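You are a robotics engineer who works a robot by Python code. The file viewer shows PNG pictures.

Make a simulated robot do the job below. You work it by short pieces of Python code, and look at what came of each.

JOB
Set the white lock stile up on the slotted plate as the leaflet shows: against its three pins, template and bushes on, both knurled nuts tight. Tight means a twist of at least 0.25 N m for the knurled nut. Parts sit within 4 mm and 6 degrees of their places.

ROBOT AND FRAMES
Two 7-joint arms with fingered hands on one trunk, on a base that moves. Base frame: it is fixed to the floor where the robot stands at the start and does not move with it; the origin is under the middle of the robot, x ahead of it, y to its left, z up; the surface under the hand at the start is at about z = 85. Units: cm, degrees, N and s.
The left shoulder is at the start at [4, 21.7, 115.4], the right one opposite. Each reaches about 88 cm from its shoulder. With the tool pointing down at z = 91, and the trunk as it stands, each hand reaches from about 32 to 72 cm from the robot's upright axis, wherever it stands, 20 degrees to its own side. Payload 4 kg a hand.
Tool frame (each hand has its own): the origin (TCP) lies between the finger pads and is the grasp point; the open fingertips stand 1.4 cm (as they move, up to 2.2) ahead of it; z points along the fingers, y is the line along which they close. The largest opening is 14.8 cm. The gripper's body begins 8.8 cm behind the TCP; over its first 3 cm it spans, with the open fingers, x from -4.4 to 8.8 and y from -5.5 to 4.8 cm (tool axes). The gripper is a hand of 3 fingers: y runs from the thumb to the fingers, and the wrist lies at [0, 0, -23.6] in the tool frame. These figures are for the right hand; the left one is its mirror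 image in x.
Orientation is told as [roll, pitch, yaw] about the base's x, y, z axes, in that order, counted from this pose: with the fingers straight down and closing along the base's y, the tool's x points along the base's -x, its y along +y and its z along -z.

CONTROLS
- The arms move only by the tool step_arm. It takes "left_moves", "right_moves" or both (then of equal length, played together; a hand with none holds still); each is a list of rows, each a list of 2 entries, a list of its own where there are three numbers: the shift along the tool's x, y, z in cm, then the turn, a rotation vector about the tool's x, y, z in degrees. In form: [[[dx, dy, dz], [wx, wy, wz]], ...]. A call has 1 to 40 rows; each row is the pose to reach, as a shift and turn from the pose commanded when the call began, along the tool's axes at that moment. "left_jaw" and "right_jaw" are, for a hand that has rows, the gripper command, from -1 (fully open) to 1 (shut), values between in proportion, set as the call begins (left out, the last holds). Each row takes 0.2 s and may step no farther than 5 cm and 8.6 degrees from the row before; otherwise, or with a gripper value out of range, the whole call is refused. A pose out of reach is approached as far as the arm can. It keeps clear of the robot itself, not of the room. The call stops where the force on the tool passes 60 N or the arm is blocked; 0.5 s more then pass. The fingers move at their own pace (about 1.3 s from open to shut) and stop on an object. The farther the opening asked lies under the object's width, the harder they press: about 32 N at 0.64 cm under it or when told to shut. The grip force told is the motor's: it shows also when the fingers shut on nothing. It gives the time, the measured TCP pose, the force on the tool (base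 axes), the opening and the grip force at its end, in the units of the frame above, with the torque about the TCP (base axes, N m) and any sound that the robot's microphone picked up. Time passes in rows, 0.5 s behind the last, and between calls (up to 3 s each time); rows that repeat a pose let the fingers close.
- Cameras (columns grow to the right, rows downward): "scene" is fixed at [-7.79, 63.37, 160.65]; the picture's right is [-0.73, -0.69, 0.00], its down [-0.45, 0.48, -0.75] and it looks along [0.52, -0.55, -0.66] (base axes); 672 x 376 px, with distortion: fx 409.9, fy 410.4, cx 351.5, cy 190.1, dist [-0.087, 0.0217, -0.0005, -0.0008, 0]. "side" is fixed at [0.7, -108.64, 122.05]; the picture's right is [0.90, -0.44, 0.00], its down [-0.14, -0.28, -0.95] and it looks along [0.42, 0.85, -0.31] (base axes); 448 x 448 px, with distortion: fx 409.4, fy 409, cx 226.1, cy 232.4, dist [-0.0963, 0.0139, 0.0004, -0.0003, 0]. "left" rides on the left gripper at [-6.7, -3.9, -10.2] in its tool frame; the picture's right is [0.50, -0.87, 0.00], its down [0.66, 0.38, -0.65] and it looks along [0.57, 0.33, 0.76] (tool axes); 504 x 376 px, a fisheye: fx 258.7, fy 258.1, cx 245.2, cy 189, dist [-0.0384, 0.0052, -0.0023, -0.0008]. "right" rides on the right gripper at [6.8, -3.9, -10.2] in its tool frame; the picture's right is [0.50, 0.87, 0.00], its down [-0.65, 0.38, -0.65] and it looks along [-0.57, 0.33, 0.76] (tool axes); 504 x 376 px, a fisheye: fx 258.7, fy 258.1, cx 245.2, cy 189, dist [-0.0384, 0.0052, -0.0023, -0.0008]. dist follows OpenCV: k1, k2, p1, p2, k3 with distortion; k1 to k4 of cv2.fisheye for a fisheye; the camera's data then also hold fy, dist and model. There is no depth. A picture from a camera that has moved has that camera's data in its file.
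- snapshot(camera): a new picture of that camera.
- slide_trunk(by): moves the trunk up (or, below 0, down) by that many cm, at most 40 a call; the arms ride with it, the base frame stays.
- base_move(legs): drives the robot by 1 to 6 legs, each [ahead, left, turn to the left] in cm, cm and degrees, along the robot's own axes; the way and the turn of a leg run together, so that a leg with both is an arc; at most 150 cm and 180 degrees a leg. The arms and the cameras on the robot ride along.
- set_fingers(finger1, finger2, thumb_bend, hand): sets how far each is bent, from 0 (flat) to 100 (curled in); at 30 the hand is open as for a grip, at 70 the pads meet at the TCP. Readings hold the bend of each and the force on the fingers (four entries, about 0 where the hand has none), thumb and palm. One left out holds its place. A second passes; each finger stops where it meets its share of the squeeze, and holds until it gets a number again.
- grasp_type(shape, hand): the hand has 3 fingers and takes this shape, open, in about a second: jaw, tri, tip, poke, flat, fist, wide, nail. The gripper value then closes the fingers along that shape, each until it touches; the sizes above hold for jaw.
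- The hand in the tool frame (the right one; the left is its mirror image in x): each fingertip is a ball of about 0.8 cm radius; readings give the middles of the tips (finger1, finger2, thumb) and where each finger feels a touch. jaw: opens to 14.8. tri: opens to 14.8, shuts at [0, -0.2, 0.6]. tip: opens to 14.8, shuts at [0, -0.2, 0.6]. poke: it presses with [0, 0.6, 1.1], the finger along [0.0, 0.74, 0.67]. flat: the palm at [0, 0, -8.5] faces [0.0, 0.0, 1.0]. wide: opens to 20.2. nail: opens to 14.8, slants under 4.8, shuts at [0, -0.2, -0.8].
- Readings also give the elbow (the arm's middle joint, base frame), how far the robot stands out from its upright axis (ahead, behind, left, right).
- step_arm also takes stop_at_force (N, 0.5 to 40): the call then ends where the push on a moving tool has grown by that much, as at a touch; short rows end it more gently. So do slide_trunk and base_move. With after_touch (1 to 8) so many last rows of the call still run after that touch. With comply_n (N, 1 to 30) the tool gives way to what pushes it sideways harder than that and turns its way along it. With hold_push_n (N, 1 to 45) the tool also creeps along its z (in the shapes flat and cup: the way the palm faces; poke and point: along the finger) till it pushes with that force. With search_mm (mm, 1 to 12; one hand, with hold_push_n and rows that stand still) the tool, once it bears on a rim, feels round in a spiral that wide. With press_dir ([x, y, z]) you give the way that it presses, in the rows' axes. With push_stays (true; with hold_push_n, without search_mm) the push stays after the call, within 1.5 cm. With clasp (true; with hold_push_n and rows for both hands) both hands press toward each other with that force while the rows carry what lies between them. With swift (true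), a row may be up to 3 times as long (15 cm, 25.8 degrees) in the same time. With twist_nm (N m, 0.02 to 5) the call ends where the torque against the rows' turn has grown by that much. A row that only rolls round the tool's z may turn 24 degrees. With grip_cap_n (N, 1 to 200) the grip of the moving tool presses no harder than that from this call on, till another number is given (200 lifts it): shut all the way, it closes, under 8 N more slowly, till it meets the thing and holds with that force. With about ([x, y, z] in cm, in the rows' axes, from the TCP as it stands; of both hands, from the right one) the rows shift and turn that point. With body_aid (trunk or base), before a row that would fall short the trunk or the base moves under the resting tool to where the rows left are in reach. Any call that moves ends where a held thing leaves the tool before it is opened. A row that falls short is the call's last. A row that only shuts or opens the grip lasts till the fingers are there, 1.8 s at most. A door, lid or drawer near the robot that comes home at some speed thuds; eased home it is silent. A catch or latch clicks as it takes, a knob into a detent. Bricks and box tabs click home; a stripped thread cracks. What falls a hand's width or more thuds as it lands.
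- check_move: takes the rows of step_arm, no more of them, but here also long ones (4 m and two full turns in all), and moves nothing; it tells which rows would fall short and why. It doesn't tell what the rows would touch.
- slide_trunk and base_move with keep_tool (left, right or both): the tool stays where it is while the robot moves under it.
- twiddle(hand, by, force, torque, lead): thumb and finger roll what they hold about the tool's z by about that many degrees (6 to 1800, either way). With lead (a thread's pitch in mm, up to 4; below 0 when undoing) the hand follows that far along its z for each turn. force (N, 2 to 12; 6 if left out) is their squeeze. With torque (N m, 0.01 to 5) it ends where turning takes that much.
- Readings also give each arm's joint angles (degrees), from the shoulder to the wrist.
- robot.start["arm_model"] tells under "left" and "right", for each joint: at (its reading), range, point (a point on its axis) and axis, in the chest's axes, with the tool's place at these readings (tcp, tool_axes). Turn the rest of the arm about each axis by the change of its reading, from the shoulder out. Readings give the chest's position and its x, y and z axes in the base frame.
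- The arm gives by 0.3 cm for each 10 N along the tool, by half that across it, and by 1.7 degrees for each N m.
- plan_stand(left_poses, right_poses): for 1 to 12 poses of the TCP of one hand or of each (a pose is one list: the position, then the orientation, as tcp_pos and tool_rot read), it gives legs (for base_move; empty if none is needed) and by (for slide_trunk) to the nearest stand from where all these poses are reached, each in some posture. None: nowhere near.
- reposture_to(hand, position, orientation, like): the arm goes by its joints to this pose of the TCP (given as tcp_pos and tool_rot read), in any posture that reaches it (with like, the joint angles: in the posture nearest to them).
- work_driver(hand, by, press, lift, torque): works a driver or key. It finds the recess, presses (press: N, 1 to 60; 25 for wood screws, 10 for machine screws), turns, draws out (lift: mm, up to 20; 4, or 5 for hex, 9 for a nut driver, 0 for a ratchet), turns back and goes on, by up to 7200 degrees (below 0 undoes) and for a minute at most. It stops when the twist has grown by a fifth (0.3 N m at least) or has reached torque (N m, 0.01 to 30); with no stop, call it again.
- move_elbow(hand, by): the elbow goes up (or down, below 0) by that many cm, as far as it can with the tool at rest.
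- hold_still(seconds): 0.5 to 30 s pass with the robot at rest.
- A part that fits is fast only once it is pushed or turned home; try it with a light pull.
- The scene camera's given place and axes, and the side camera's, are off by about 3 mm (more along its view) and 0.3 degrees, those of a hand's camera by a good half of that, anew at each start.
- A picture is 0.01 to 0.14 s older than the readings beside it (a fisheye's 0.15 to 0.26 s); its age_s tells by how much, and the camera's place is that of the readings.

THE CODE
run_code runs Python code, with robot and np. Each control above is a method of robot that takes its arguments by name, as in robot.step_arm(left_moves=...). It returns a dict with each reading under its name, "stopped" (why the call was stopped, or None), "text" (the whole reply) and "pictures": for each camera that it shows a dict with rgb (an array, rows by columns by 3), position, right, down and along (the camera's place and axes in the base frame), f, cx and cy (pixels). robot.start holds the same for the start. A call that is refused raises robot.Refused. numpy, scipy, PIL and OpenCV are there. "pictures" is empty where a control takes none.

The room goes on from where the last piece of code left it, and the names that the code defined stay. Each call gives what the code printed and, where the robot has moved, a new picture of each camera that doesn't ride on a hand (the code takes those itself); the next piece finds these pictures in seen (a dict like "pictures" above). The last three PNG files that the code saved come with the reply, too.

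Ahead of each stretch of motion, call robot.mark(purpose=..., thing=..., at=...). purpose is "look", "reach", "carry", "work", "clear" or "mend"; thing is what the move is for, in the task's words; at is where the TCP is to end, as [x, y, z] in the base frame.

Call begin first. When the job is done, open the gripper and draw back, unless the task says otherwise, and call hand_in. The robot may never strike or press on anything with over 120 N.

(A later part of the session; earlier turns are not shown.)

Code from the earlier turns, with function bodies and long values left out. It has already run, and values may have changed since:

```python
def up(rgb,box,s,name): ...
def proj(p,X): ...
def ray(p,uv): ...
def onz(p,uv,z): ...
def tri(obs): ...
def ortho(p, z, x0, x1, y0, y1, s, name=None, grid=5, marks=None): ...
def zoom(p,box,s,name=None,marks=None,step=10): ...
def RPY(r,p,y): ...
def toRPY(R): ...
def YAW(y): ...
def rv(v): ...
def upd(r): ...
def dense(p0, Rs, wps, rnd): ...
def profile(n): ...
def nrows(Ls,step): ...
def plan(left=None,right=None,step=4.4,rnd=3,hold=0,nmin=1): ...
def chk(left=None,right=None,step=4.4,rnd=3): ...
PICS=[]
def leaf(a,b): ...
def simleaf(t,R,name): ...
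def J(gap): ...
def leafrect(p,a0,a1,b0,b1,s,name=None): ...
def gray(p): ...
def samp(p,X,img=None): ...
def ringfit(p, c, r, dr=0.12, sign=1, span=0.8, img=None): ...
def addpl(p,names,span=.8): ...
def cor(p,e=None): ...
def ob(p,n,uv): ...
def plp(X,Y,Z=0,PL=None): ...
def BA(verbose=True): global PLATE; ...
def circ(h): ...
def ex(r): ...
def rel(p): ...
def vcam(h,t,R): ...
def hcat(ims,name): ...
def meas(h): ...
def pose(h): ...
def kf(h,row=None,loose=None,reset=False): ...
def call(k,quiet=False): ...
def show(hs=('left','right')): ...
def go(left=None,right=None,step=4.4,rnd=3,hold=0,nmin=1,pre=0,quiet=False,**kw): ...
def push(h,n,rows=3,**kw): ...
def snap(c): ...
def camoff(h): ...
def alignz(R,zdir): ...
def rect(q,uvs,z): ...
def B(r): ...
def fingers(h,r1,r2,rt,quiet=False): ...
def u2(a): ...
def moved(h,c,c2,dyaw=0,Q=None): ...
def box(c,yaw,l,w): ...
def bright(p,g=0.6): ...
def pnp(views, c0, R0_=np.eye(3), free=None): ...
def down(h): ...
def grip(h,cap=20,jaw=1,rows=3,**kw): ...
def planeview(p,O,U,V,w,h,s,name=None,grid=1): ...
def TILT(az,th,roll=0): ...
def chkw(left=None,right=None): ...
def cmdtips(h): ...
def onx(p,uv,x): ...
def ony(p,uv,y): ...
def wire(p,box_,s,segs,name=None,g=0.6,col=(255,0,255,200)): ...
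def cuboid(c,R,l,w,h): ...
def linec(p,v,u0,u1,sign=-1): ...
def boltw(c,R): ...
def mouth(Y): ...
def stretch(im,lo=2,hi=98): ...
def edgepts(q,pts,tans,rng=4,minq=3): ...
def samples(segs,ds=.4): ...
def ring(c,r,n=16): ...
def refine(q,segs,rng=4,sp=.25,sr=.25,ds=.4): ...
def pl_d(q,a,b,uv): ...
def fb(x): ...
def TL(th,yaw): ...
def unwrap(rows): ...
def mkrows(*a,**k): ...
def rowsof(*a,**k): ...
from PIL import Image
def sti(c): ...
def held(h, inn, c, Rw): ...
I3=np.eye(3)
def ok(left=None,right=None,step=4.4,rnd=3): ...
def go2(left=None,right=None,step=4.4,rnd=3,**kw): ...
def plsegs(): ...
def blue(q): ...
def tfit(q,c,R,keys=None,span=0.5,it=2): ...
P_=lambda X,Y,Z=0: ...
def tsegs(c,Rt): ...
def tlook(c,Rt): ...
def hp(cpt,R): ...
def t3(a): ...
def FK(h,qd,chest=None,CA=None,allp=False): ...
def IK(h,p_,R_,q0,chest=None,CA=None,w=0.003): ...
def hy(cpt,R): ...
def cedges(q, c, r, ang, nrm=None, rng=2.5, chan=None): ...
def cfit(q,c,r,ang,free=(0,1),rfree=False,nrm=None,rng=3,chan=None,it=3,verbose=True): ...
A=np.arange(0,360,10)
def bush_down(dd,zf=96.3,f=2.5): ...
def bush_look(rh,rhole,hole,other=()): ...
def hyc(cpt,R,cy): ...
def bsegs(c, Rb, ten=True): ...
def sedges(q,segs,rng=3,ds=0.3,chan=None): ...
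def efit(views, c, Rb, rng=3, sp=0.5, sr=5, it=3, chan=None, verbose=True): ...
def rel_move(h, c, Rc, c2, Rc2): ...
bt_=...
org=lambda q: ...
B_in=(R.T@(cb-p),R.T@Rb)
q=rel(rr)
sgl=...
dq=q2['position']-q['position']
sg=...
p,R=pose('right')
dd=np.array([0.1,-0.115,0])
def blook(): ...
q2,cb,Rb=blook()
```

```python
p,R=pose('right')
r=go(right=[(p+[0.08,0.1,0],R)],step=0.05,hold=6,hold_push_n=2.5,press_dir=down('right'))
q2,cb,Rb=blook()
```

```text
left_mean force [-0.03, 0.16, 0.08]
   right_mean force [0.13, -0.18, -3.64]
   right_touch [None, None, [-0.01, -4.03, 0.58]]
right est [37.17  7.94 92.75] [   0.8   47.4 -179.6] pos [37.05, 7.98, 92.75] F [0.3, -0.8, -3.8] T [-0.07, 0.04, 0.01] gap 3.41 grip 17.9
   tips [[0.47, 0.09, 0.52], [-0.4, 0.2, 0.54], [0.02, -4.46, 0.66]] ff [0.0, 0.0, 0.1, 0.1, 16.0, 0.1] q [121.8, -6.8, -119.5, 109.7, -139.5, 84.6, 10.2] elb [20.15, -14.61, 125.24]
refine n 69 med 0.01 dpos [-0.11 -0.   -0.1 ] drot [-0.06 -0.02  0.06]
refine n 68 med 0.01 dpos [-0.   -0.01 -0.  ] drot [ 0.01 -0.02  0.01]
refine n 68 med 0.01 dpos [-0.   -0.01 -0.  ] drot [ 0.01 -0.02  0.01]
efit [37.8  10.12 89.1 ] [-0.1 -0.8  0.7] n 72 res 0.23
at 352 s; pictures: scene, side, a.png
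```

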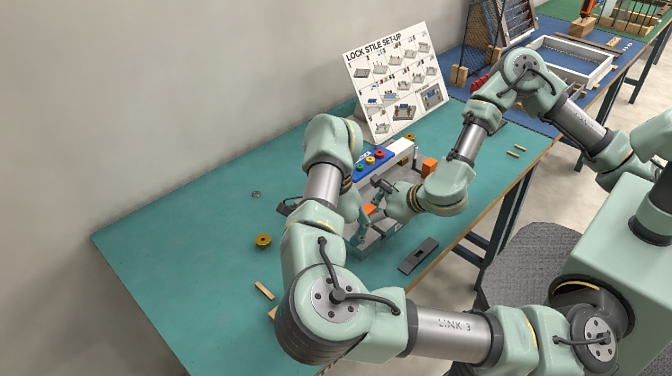

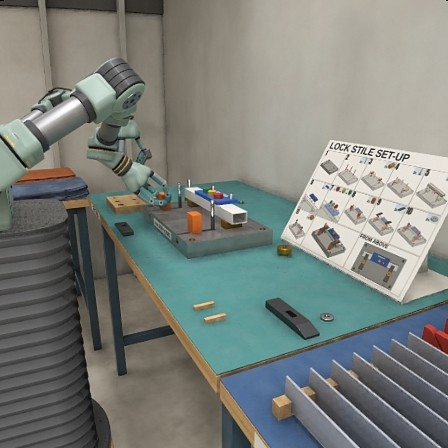

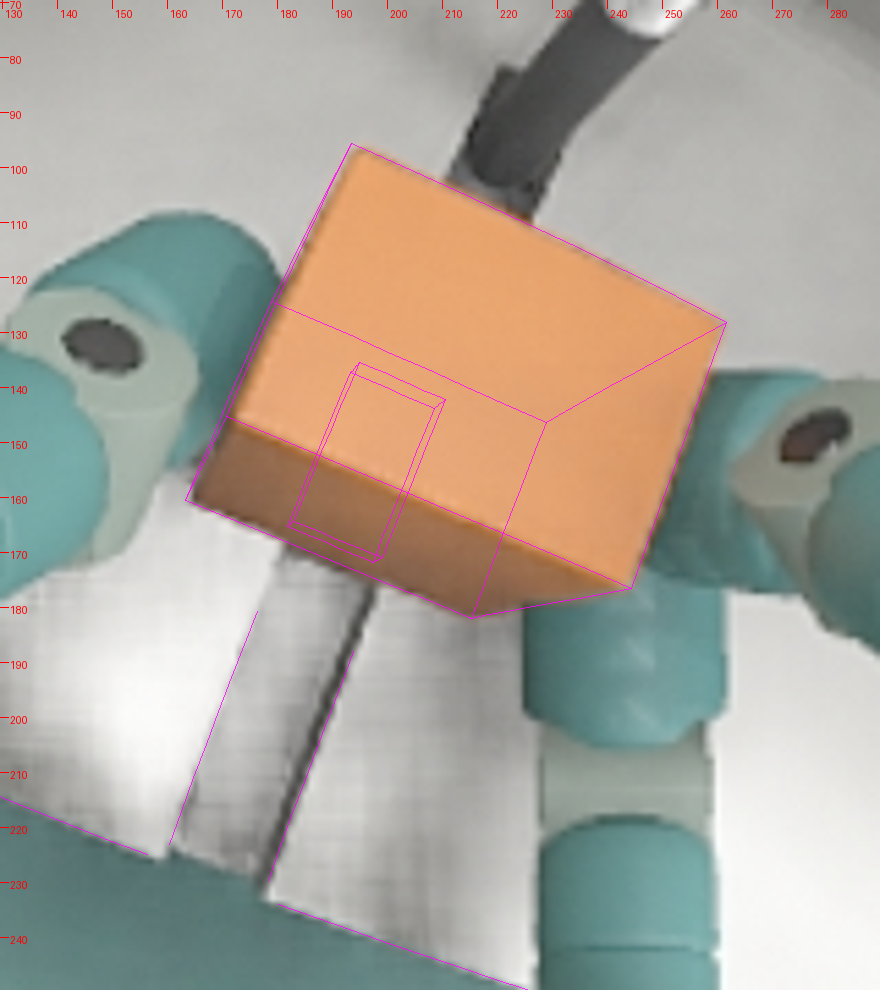

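```python
p,R=pose('right')
r=go(right=[(p+[-0.06,-0.02,-0.65],R)],step=0.15,stop_at_force=4.5)
q2,cb,Rb=blook()
sg=tsegs(np.array([47.93,-2.46,94.85]),I3)+cuboid(np.array([48.13,-2.46,90.85]),np.eye(3),4.4,34,3)+ring(np.array([42.83,10.04,96.8]),0.5)+ring(np.array([42.83,-14.96,96.8]),0.5)
wire(q2,(170,0,480,230),4,sg,'b.png')
l=snap('left'); ql=rel(l); d=snap('side')
hcat([ortho(ql,86.45,19,29,-1,15,50,None,grid=1),ortho(cor(d),86.45,34,44,-65,-49,50,None,grid=1)],'c.png')
```

```text
STOPPED stopped in row 5 (right hand): the force on the tool changed by as much as was asked; the commanded pose now l
   right_touch [None, None, [-0.02, -3.99, 0.64]]
right est [37.17  7.93 92.55] [   0.8   47.4 -179.6] pos [37.23, 7.9, 92.55] F [0.0, 1.1, -0.3] T [-0.01, -0.02, -0.03] gap 3.41 grip 18.1
   tips [[0.47, 0.09, 0.52], [-0.4, 0.2, 0.54], [-0.01, -4.51, 0.54]] ff [0.0, 0.0, 0.0, 0.1, 16.6, 0.1] q [121.7, -6.7, -119.5, 109.9, -139.8, 84.6, 10.5] elb [20.06, -14.99, 125.14]
refine n 68 med 0.02 dpos [-0.19 -0.01 -0.  ] drot [-0.05 -0.04  0.05]
refine n 68 med 0.02 dpos [ 0.   -0.01 -0.  ] drot [ 0.   -0.03  0.01]
refine n 68 med 0.01 dpos [ 0.   -0.01  0.  ] drot [ 0.   -0.03  0.01]
efit [37.69 10.11 89.02] [ 0.1 -0.3  0.8] n 70 res 0.25
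at 353 s; pictures: scene, side, a.png, b.png, c.png
```

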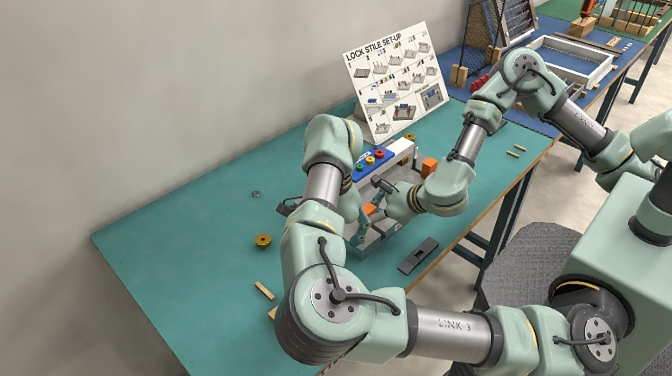

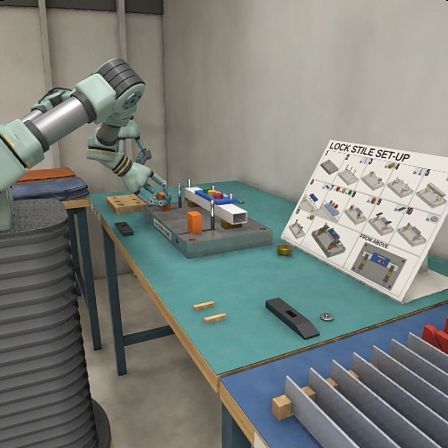

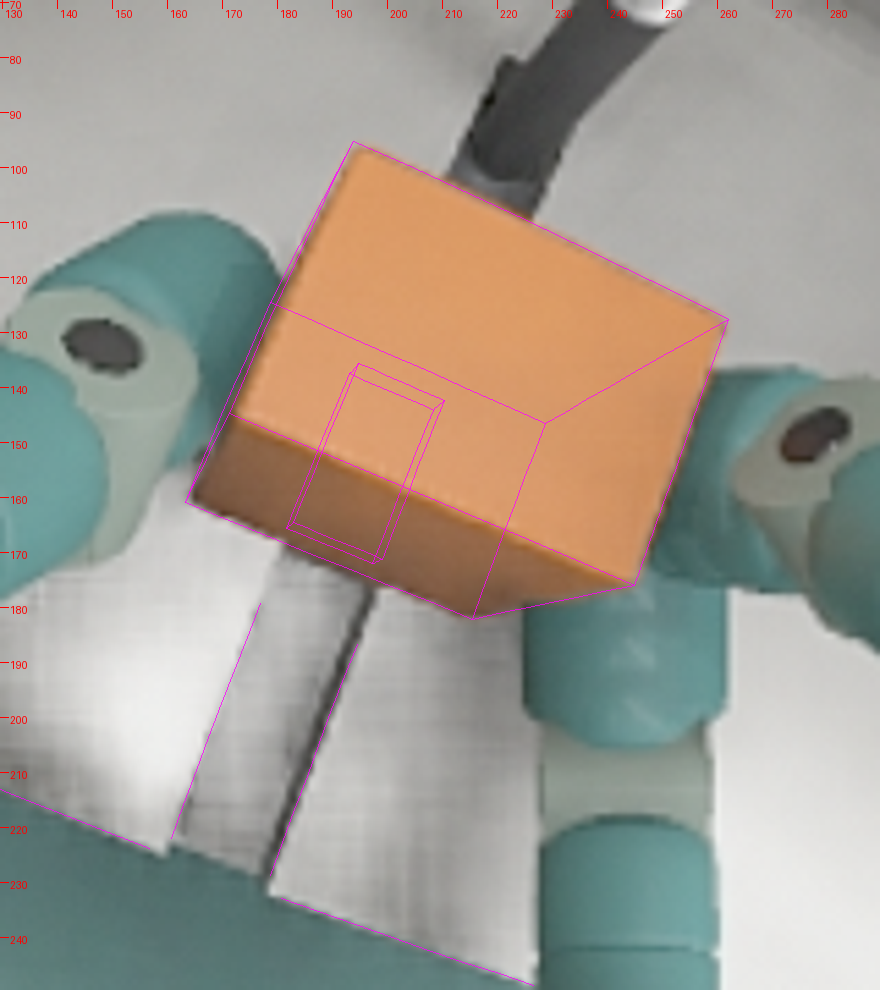

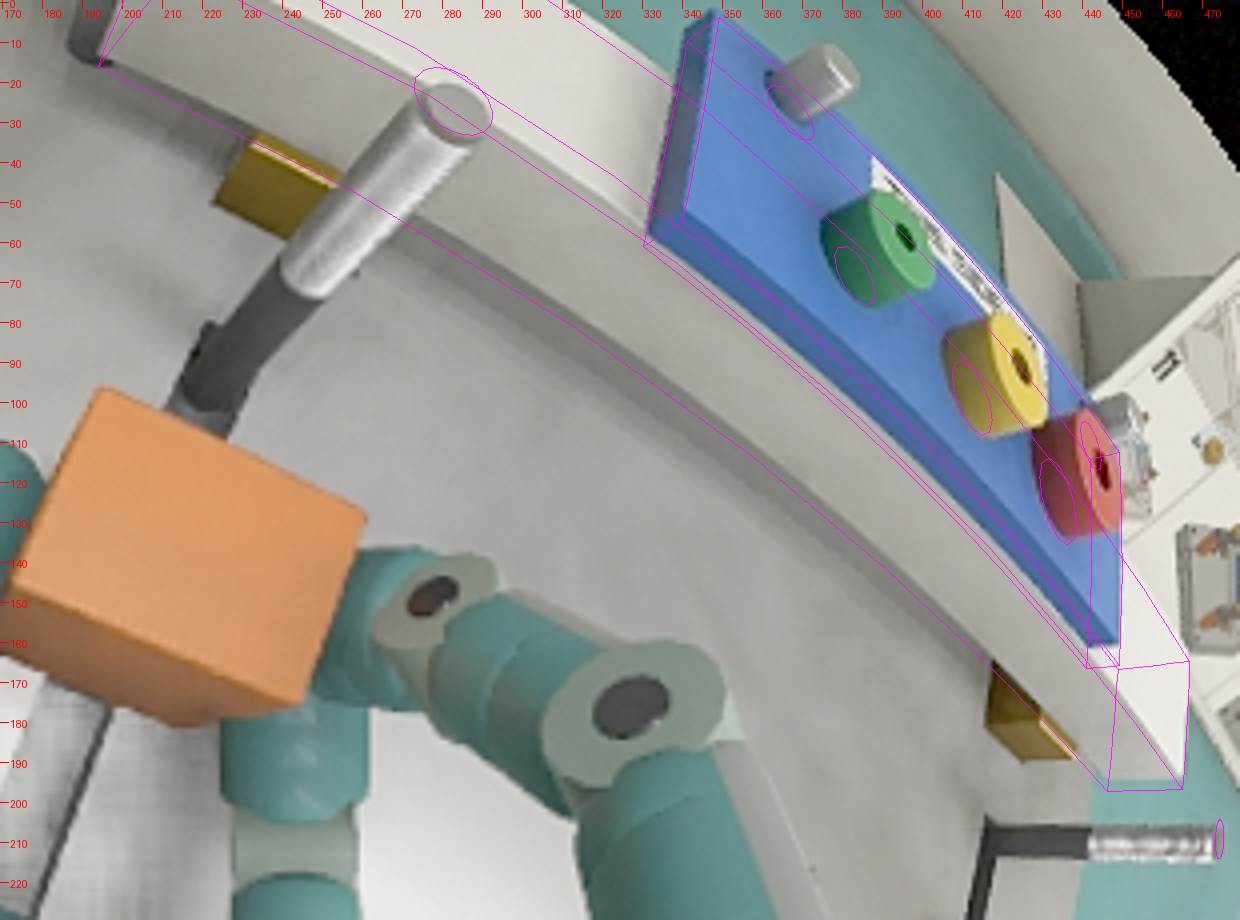

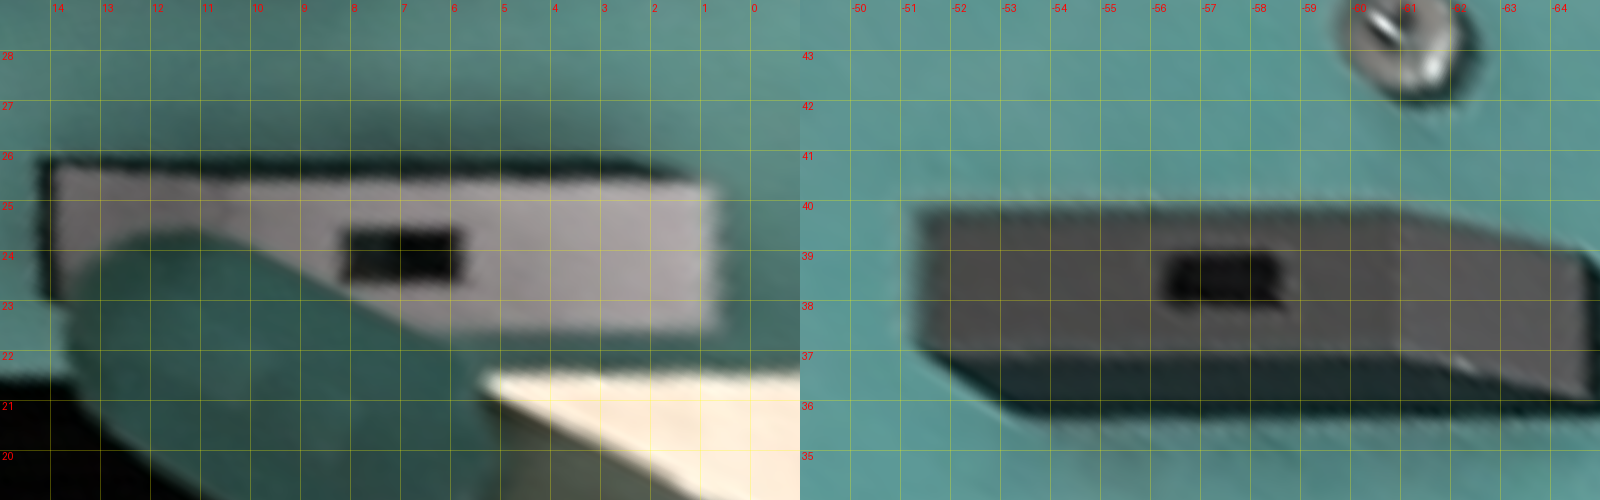

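```python
for i,x in enumerate(PICS):
    if x['cam']=='left' and i>185 and x['position'][0]>45: print(i,x['position'].round(1))
def tmeas(i,sgs):
    q=rel(PICS[i]); q2=refine(q,sgs,rng=7); q2=refine(q2,sgs,rng=4); q2=refine(q2,sgs,rng=2); return q2
idx=[i for i,x in enumerate(PICS) if x['cam']=='left' and i>185 and x['position'][0]>45]
sgs=[(P_(12,0),P_(12,9)),(P_(-12,1),P_(-12,11.5)),(P_(-12,13.4),P_(-12,18)),(P_(-11,13.1),P_(-4,13.1)),(P_(-12,-11.5),P_(-12,-7))]
qq=tmeas(idx[0],sgs)
cfit(qq,[48.2,1.5,94.85],0.6,A,chan=blue(qq),rng=5)
sg=tsegs(np.array([47.93,-2.46,94.85]),I3)+cuboid(np.array([48.13,-2.46,90.85]),np.eye(3),4.4,34,3)+sgs+ring(np.array([50.93,3.54,96.3]),0.48)
wire(qq,(0,0,420,290),2.8,sg,'a.png')
```

```text
192 [ 52.    4.2 108.4]
194 [ 52.4   4.5 107. ]
196 [ 54.8   5.4 108.5]
197 [ 55.4   5.4 107.4]
198 [ 55.4   5.5 107.3]
199 [ 55.1   5.4 106.8]
204 [ 48.3   1.4 108.8]
205 [ 48.5   1.7 107.4]
206 [ 48.6   1.6 106.9]
refine n 72 med 0.01 dpos [-0.15  0.16 -0.07] drot [ 0.18 -0.02 -0.14]
refine n 72 med 0.0 dpos [-0.   -0.01  0.  ] drot [ 0.02 -0.01 -0.01]
refine n 72 med 0.0 dpos [ 0.   -0.01  0.  ] drot [ 0.01 -0.01  0.01]
cfit [48.23  1.69 94.85] 0.6 res 0.28 0.52
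at 353 s; pictures: a.png
```

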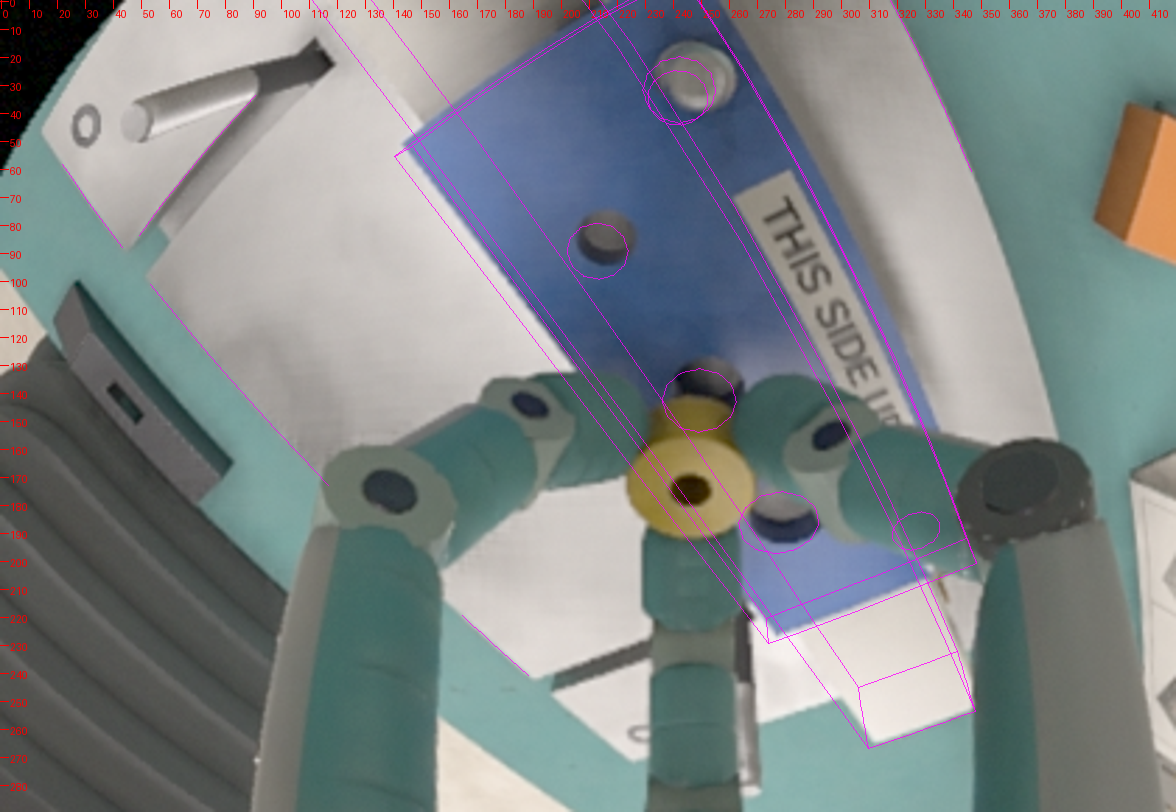

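```python
robot.mark(purpose='clear',thing='second orange heel block',at=[37,7.5,100.5])
fingers('right',1.6,1.6,5.8)
p,R=pose('right')
r=go2(right=[(p+[0,0,5],R),(p+[0,-0.5,8.2],TILT(0,42,178))],step=3,rnd=1,quiet=True)
robot.mark(purpose='mend',thing='template',at=[45.6,-2.4,95.05])
Rp=[([41,3,103],TILT(0,24,140)),([46.5,-2.3,101],TILT(0,4,95)),([46.6,-2.3,98],YAW(90)),([46.6,-2.3,95.05],YAW(90))]
r=go2(right=Rp,step=2.6,rnd=1.5,right_jaw=J(13))
def tpos(segs_):
    rr=snap('right'); q=rel(rr)
    q2=refine(q,segs_,rng=7); q2=refine(q2,segs_,rng=4); q2=refine(q2,segs_,rng=2)
    tl=[((4.2,-7.5,0),(4.2,-2,0)),((-2.2,-7.8,0),(-2.2,-5.5,0)),((-2.0,-8,0),(1,-8,0)),((4.2,2,0),(4.2,4.5,0)),((-2.2,2,0),(-2.2,5,0))]
    c,Rt=efit([(q2,tl)],[48.2,-2.33,94.85],I3,rng=6,sr=1,chan=blue(q2))
    wire(q2,(60,0,480,300),2.6,tsegs(c,Rt)+segs_+cuboid(np.array([48.13,-2.46,90.85]),np.eye(3),4.4,34,3),'a.png'); return q,q2,c,Rt
sgr=[(P_(12,-7),P_(12,-2)),(P_(-12,-11.5),P_(-12,-9)),(P_(-12,2),P_(-12,9)),(P_(-11.8,-11.9),P_(-9,-11.9)),(P_(12,8),P_(12,14))]
q,q2,c,Rt=tpos(sgr)
```

```text
left_mean force [-0.15, 0.11, -0.11]
   right_mean force [0.25, 0.09, -0.43]
right est [37.17  7.93 92.55] [   0.8   47.4 -179.6] pos [36.91, 7.93, 92.52] F [-0.4, -0.2, 0.3] T [-0.01, 0.03, 0.01] gap 5.43 grip 0.0
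   tips [[1.54, 0.85, 0.66], [-1.4, 0.94, 0.6], [-0.02, -5.93, 0.58]] ff [0.0, 0.0, 0.1, 0.0, 0.1, 0.1] q [121.6, -6.8, -119.6, 109.9, -139.9, 84.7, 10.6] elb [20.14, -14.71, 124.94]
right est [46.82 -2.36 95.  ] [ 0.   0.1 89.9] pos [46.85, -2.37, 94.99] F [0.4, 0.0, 0.5] T [-0.03, 0.02, 0.03] gap 12.97 grip 0.0
   tips [[6.26, 3.6, 0.55], [-6.32, 3.67, 0.62], [-0.05, -7.43, 0.61]] ff [0.0, 0.0, 0.1, 0.0, 0.1, 0.0] q [108.9, 0.4, -111.4, 46.5, -96.4, 107.2, 8.0] elb [23.79, -19.1, 118.27]
refine n 43 med 0.19 dpos [-0.02 -0.29  0.03] drot [-0.02  0.03 -0.03]
refine n 43 med 0.2 dpos [-0.   -0.03 -0.  ] drot [-0.02 -0.02  0.  ]
refine n 43 med 0.19 dpos [-0.   -0.01 -0.  ] drot [-0.02 -0.01 -0.01]
efit [48.32 -2.33 94.87] [ 0.2 -0.   0.7] n 39 res 0.08
at 362 s; pictures: scene, side, a.png
```

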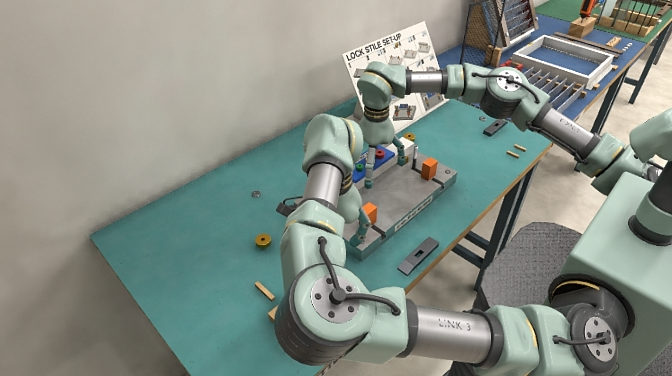

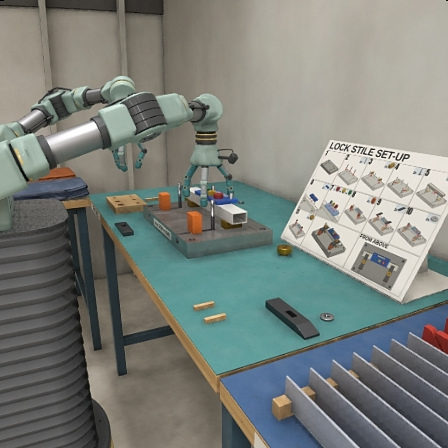

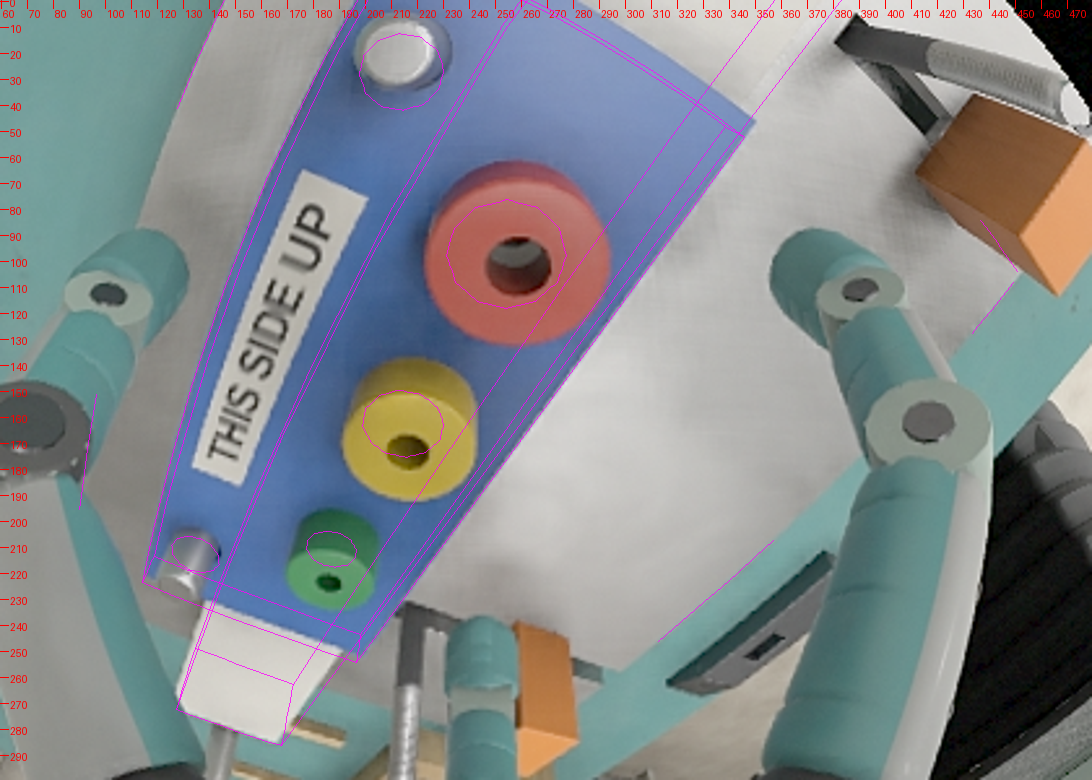

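```python
sgr=[(P_(12,-7),P_(12,-2)),(P_(-12,-11.0),P_(-12,-8.5)),(P_(-12,2),P_(-12,9)),(P_(-4.6,-11.9),P_(-2.6,-11.9)),(P_(-4.8,11.9),P_(-2.6,11.9))]
q,q2,c,Rt=tpos(sgr)
p,R=pose('right')
r=go(right=[(p+[-0.7,-0.6,0],R),(p+[-1.12,-0.6,0],R)],step=0.2,rnd=0.1,stop_at_force=4)
q,q2,c,Rt=tpos(sgr)
```

```text
refine n 37 med 0.01 dpos [-0.03 -0.01  0.03] drot [-0.02  0.01 -0.  ]
refine n 38 med 0.02 dpos [-0. -0. -0.] drot [-0.01  0.   -0.01]
refine n 38 med 0.02 dpos [-0.   -0.01 -0.  ] drot [-0.01 -0.01 -0.  ]
efit [48.32 -2.39 94.86] [0.1 0.  0.7] n 49 res 0.11
   right_touch [None, None, [-0.02, -6.78, 0.39]]
right est [45.63 -2.95 95.07] [-0.1  0.1 89.9] pos [45.55, -2.93, 95.15] F [1.8, 0.0, 0.0] T [-0.02, 0.04, 0.01] gap 13.01 grip 0.1
   tips [[6.26, 3.6, 0.55], [-6.32, 3.67, 0.62], [-0.05, -7.43, 0.61]] ff [0.0, 0.1, 0.0, 0.0, 1.7, 0.0] q [109.8, 3.5, -110.3, 53.5, -96.6, 105.6, 12.5] elb [23.8, -21.03, 118.91]
refine n 39 med 0.03 dpos [-0.03  0.03 -0.02] drot [-0.03  0.05 -0.06]
refine n 39 med 0.0 dpos [ 0.  0. -0.] drot [-0.02  0.01 -0.03]
refine n 39 med 0.01 dpos [ 0. -0.  0.] drot [ 0.    0.   -0.01]
efit [48.17 -2.42 94.86] [0. 0. 0.] n 47 res 0.1
at 364 s; pictures: scene, side, a.png
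```

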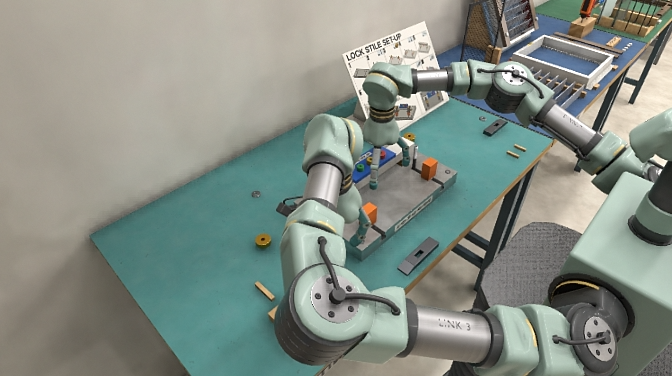

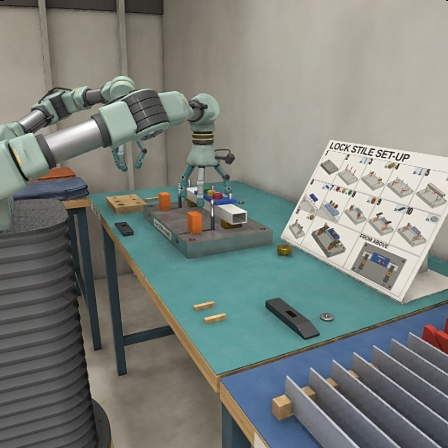

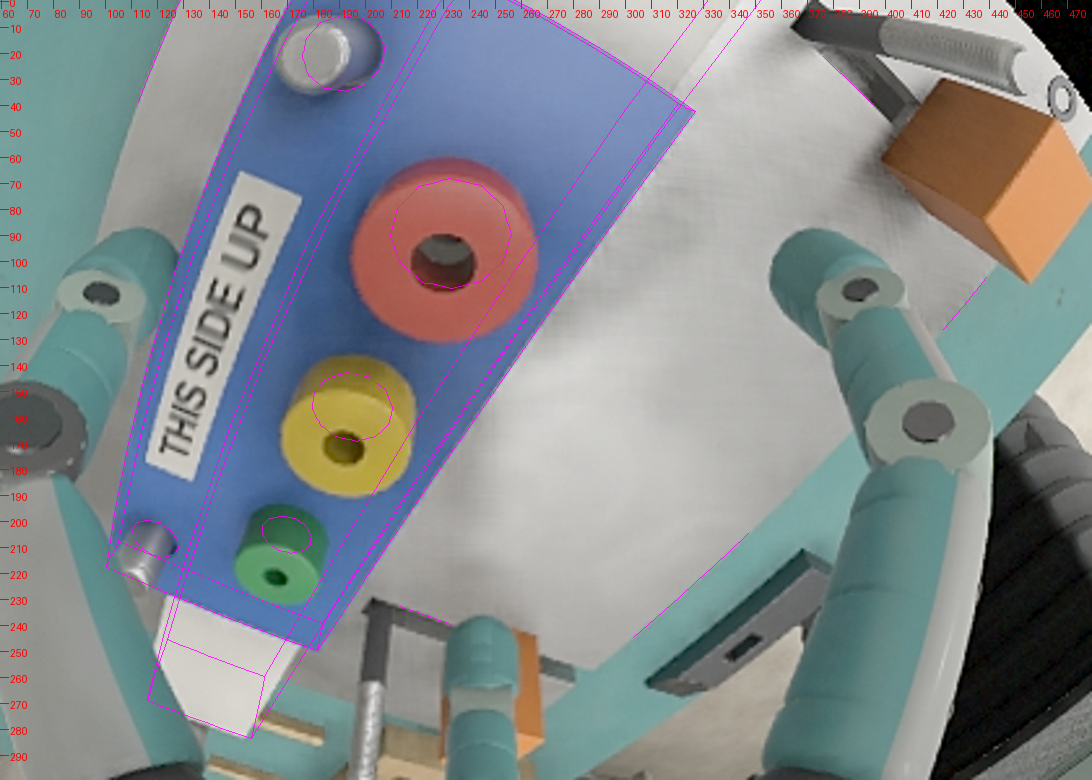

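```python
p,R=pose('right')
r=go(right=[(p+[-0.19,0.0,0],R)],step=0.1,stop_at_force=5)
q,q2,c,Rt=tpos(sgr)
sl=[((-2.2,-11.5,3),(-2.2,-8.5,3)),((-2.2,10,3),(-2.2,16.5,3)),((2.2,-10.5,3),(2.2,-8.5,3)),((-2,17,3),(2,17,3))]
cs_,Rs_=efit([(q2,sl)],[48.2,-2.42,90.85],I3,rng=4,sr=0.3,sp=0.2)
```

```text
right_touch [None, None, [0.06, -6.7, 0.44]]
right est [45.43 -2.93 95.12] [-0.   0.1 89.9] pos [45.41, -2.89, 95.21] F [2.9, -0.7, -0.2] T [-0.02, -0.01, 0.0] gap 13.0 grip 0.1
   tips [[6.26, 3.6, 0.55], [-6.32, 3.67, 0.62], [-0.05, -7.43, 0.61]] ff [0.0, 0.0, 0.0, 0.1, 2.6, 0.1] q [110.1, 3.9, -110.2, 54.7, -96.6, 105.4, 13.3] elb [23.3, -21.05, 119.09]
refine n 40 med 0.02 dpos [-0.07  0.02 -0.02] drot [ 0.    0.04 -0.  ]
refine n 39 med 0.02 dpos [-0.    0.01 -0.  ] drot [ 0.01  0.02 -0.02]
refine n 39 med 0.01 dpos [0.   0.01 0.  ] drot [ 0.02  0.01 -0.  ]
efit [47.89 -2.41 94.86] [ 0.2  0.  -0.2] n 47 res 0.06
efit [48.21 -2.4  90.89] [-0.   0.  -0.2] n 36 res 0.1
at 364 s; pictures: scene, side, a.png
```

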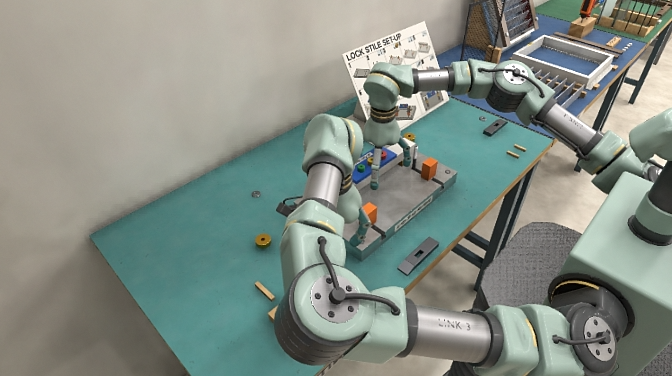

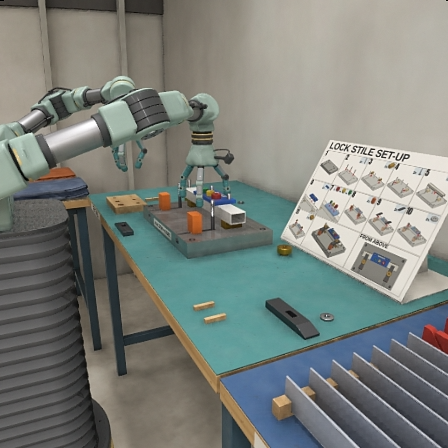

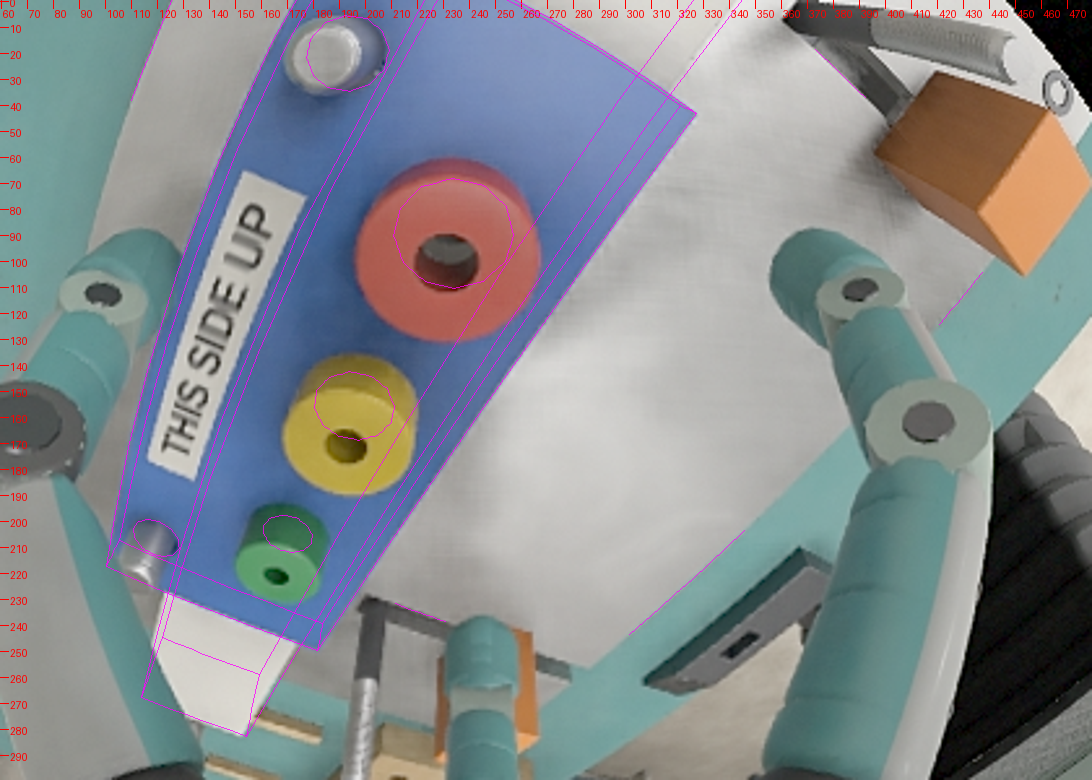

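```python
robot.mark(purpose='clear',thing='template',at=[46,-4,101.5])
p,R=pose('right')
r=go2(right=[(p+[0.6,0,0.3],R),(p+[0.7,0,4],R),(p+[0.2,-1.5,6.5],R)],step=2.2,rnd=0.6,quiet=True)
robot.mark(purpose='reach',thing='strap clamps',at=[36.3,-57.0,86.55])
Rp=[([42,-22,102],YAW(90)),([37,-52,98],YAW(90)),([36.2,-56.9,91.5],YAW(90))]
Lp=[([26,15,99],YAW(90)),([21.8,6.6,91.5],YAW(90))]
print(ok(left=Lp+[([21.8,6.6,86.5],YAW(90))],right=Rp+[([36.2,-56.9,86.5],YAW(90))]))
r=go2(left=Lp,right=Rp,step=4.2,left_jaw=J(3.8),right_jaw=J(3.8),grip_cap_n=20)
l=snap('left'); rr=snap('right'); ql=rel(l); q=rel(rr)
hcat([ortho(ql,86.35,20,28,-1,15,50,None,grid=1),ortho(q,86.35,34,42,-65,-49,50,None,grid=1)],'c.png')
hcat([Image.fromarray(l['rgb']).resize((756,564),Image.LANCZOS),Image.fromarray(rr['rgb']).resize((756,564),Image.LANCZOS)],'h.png')
```

```text
True
left est [21.94  6.61 91.29] [ 0.2 -0.2 90.2] pos [22.01, 6.62, 91.18] F [0.3, 0.3, 0.1] T [-0.01, 0.0, 0.01] gap 3.69 grip 0.1
   tips [[-2.24, 1.38, 0.61], [2.34, 1.34, 0.65], [-0.06, -2.69, 0.62]] ff [0.1, 0.0, 0.0, 0.1, 0.1, 0.0] q [104.0, 25.4, -91.1, 123.0, -110.2, 105.8, 63.9] elb [22.26, 34.27, 115.67]
right est [ 36.26 -56.91  91.4 ] [-0.1  0.  89.9] pos [36.27, -56.91, 91.37] F [-0.1, -0.2, 0.1] T [-0.01, 0.0, 0.0] gap 3.77 grip 0.0
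   tips [[2.34, 1.32, 0.59], [-2.28, 1.24, 0.71], [0.05, -2.74, 0.62]] ff [0.1, 0.0, 0.1, 0.0, 0.1, 0.0] q [116.9, 58.9, -124.3, 58.8, -106.7, 106.2, -38.1] elb [8.28, -51.58, 115.38]
at 370 s; pictures: scene, side, c.png, h.png
```

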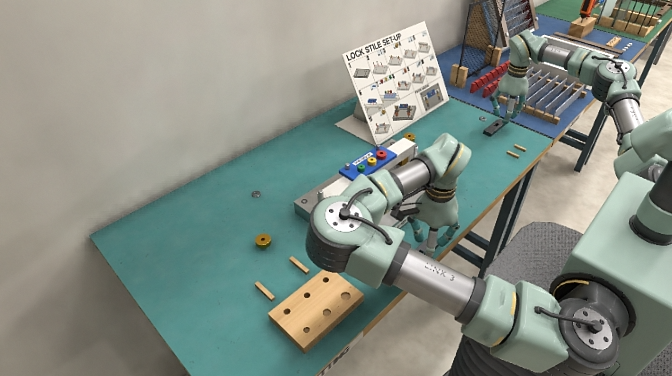

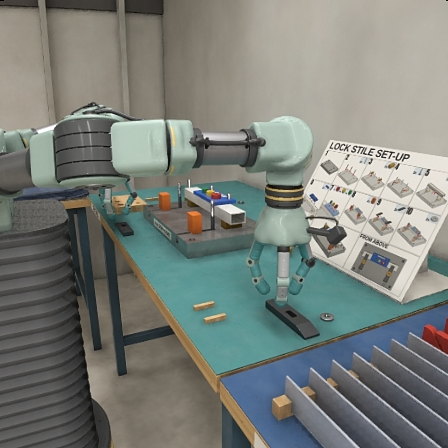

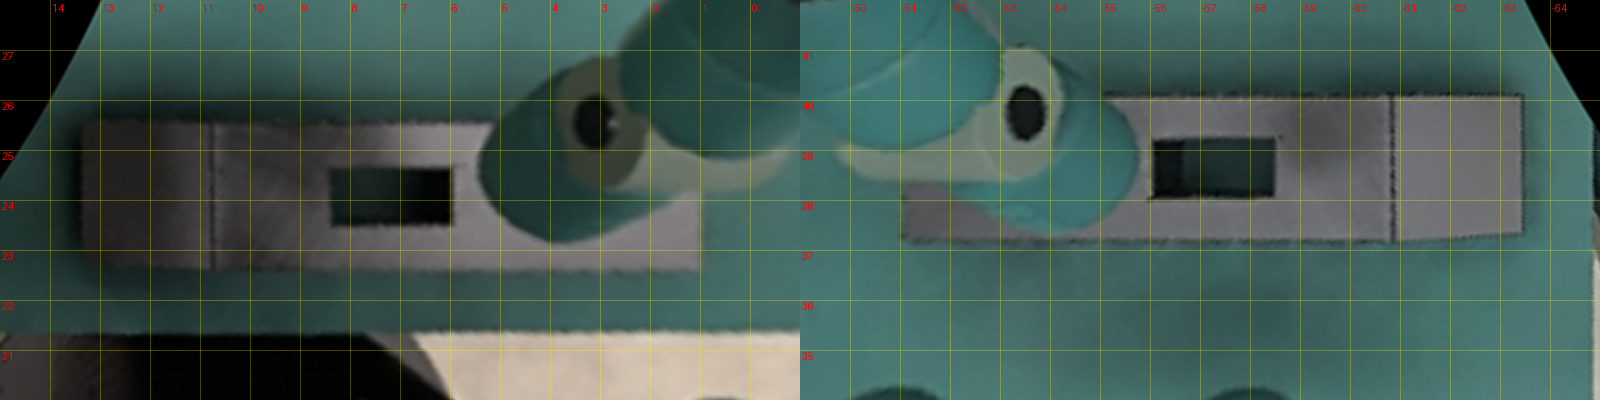

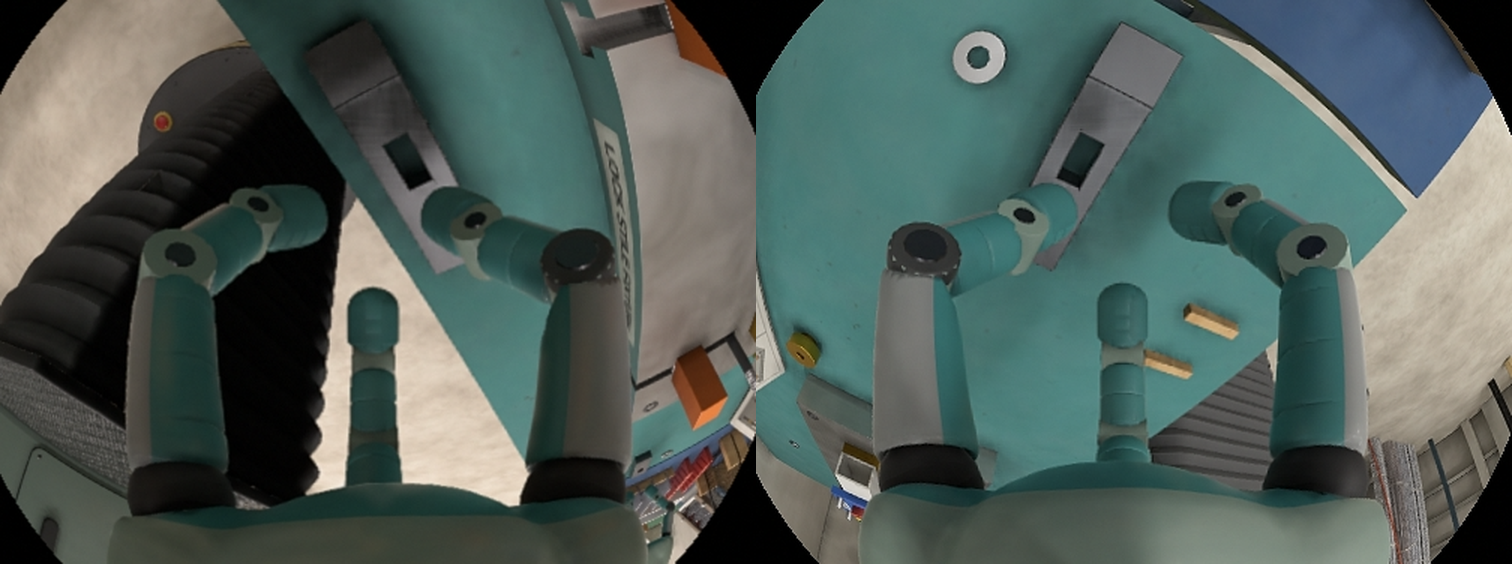

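```python
fingers('left',1.3,1.3,5.0,quiet=True); fingers('right',1.3,1.3,5.0,quiet=True)
gl=np.array([24.07-2.15,6.8,86.6]); gr=np.array([38.63-2.15,-56.88,86.6])
r=go2(left=[(gl+[0,0,1.2],YAW(90.3))],right=[(gr+[0,0,1.2],YAW(90.3))],step=1.4,quiet=True)
r=go(left=[(gl,YAW(90.3))],right=[(gr,YAW(90.3))],step=0.4,stop_at_force=3)
l=snap('left'); rr=snap('right')
hcat([zoom(l,(150,30,350,260),3.5),zoom(rr,(150,30,350,260),3.5)],'h.png')
```

```text
left est [21.95  6.82 86.58] [-0.   0.  90.3] pos [22.02, 6.87, 86.54] F [0.0, -0.6, 0.3] T [0.0, 0.01, -0.01] gap 4.38 grip 0.0
   tips [[-1.14, 0.71, 0.59], [1.18, 0.76, 0.58], [-0.05, -5.14, 0.59]] ff [0.0, 0.1, 0.0, 0.1, 0.0, 0.1] q [98.9, 25.8, -94.5, 125.0, -115.9, 102.3, 67.0] elb [22.5, 34.81, 112.45]
right est [ 36.48 -56.82  86.61] [ 0.   0.  90.3] pos [36.48, -56.72, 86.63] F [0.1, 0.1, -0.1] T [0.0, 0.02, -0.04] gap 4.33 grip 0.1
   tips [[1.24, 0.7, 0.53], [-1.22, 0.6, 0.64], [-0.04, -5.02, 0.58]] ff [0.0, 0.1, 0.0, 0.1, 0.0, 0.1] q [110.6, 60.1, -121.9, 60.7, -105.1, 99.7, -34.4] elb [8.64, -52.15, 112.96]
at 375 s; pictures: scene, side, h.png
```

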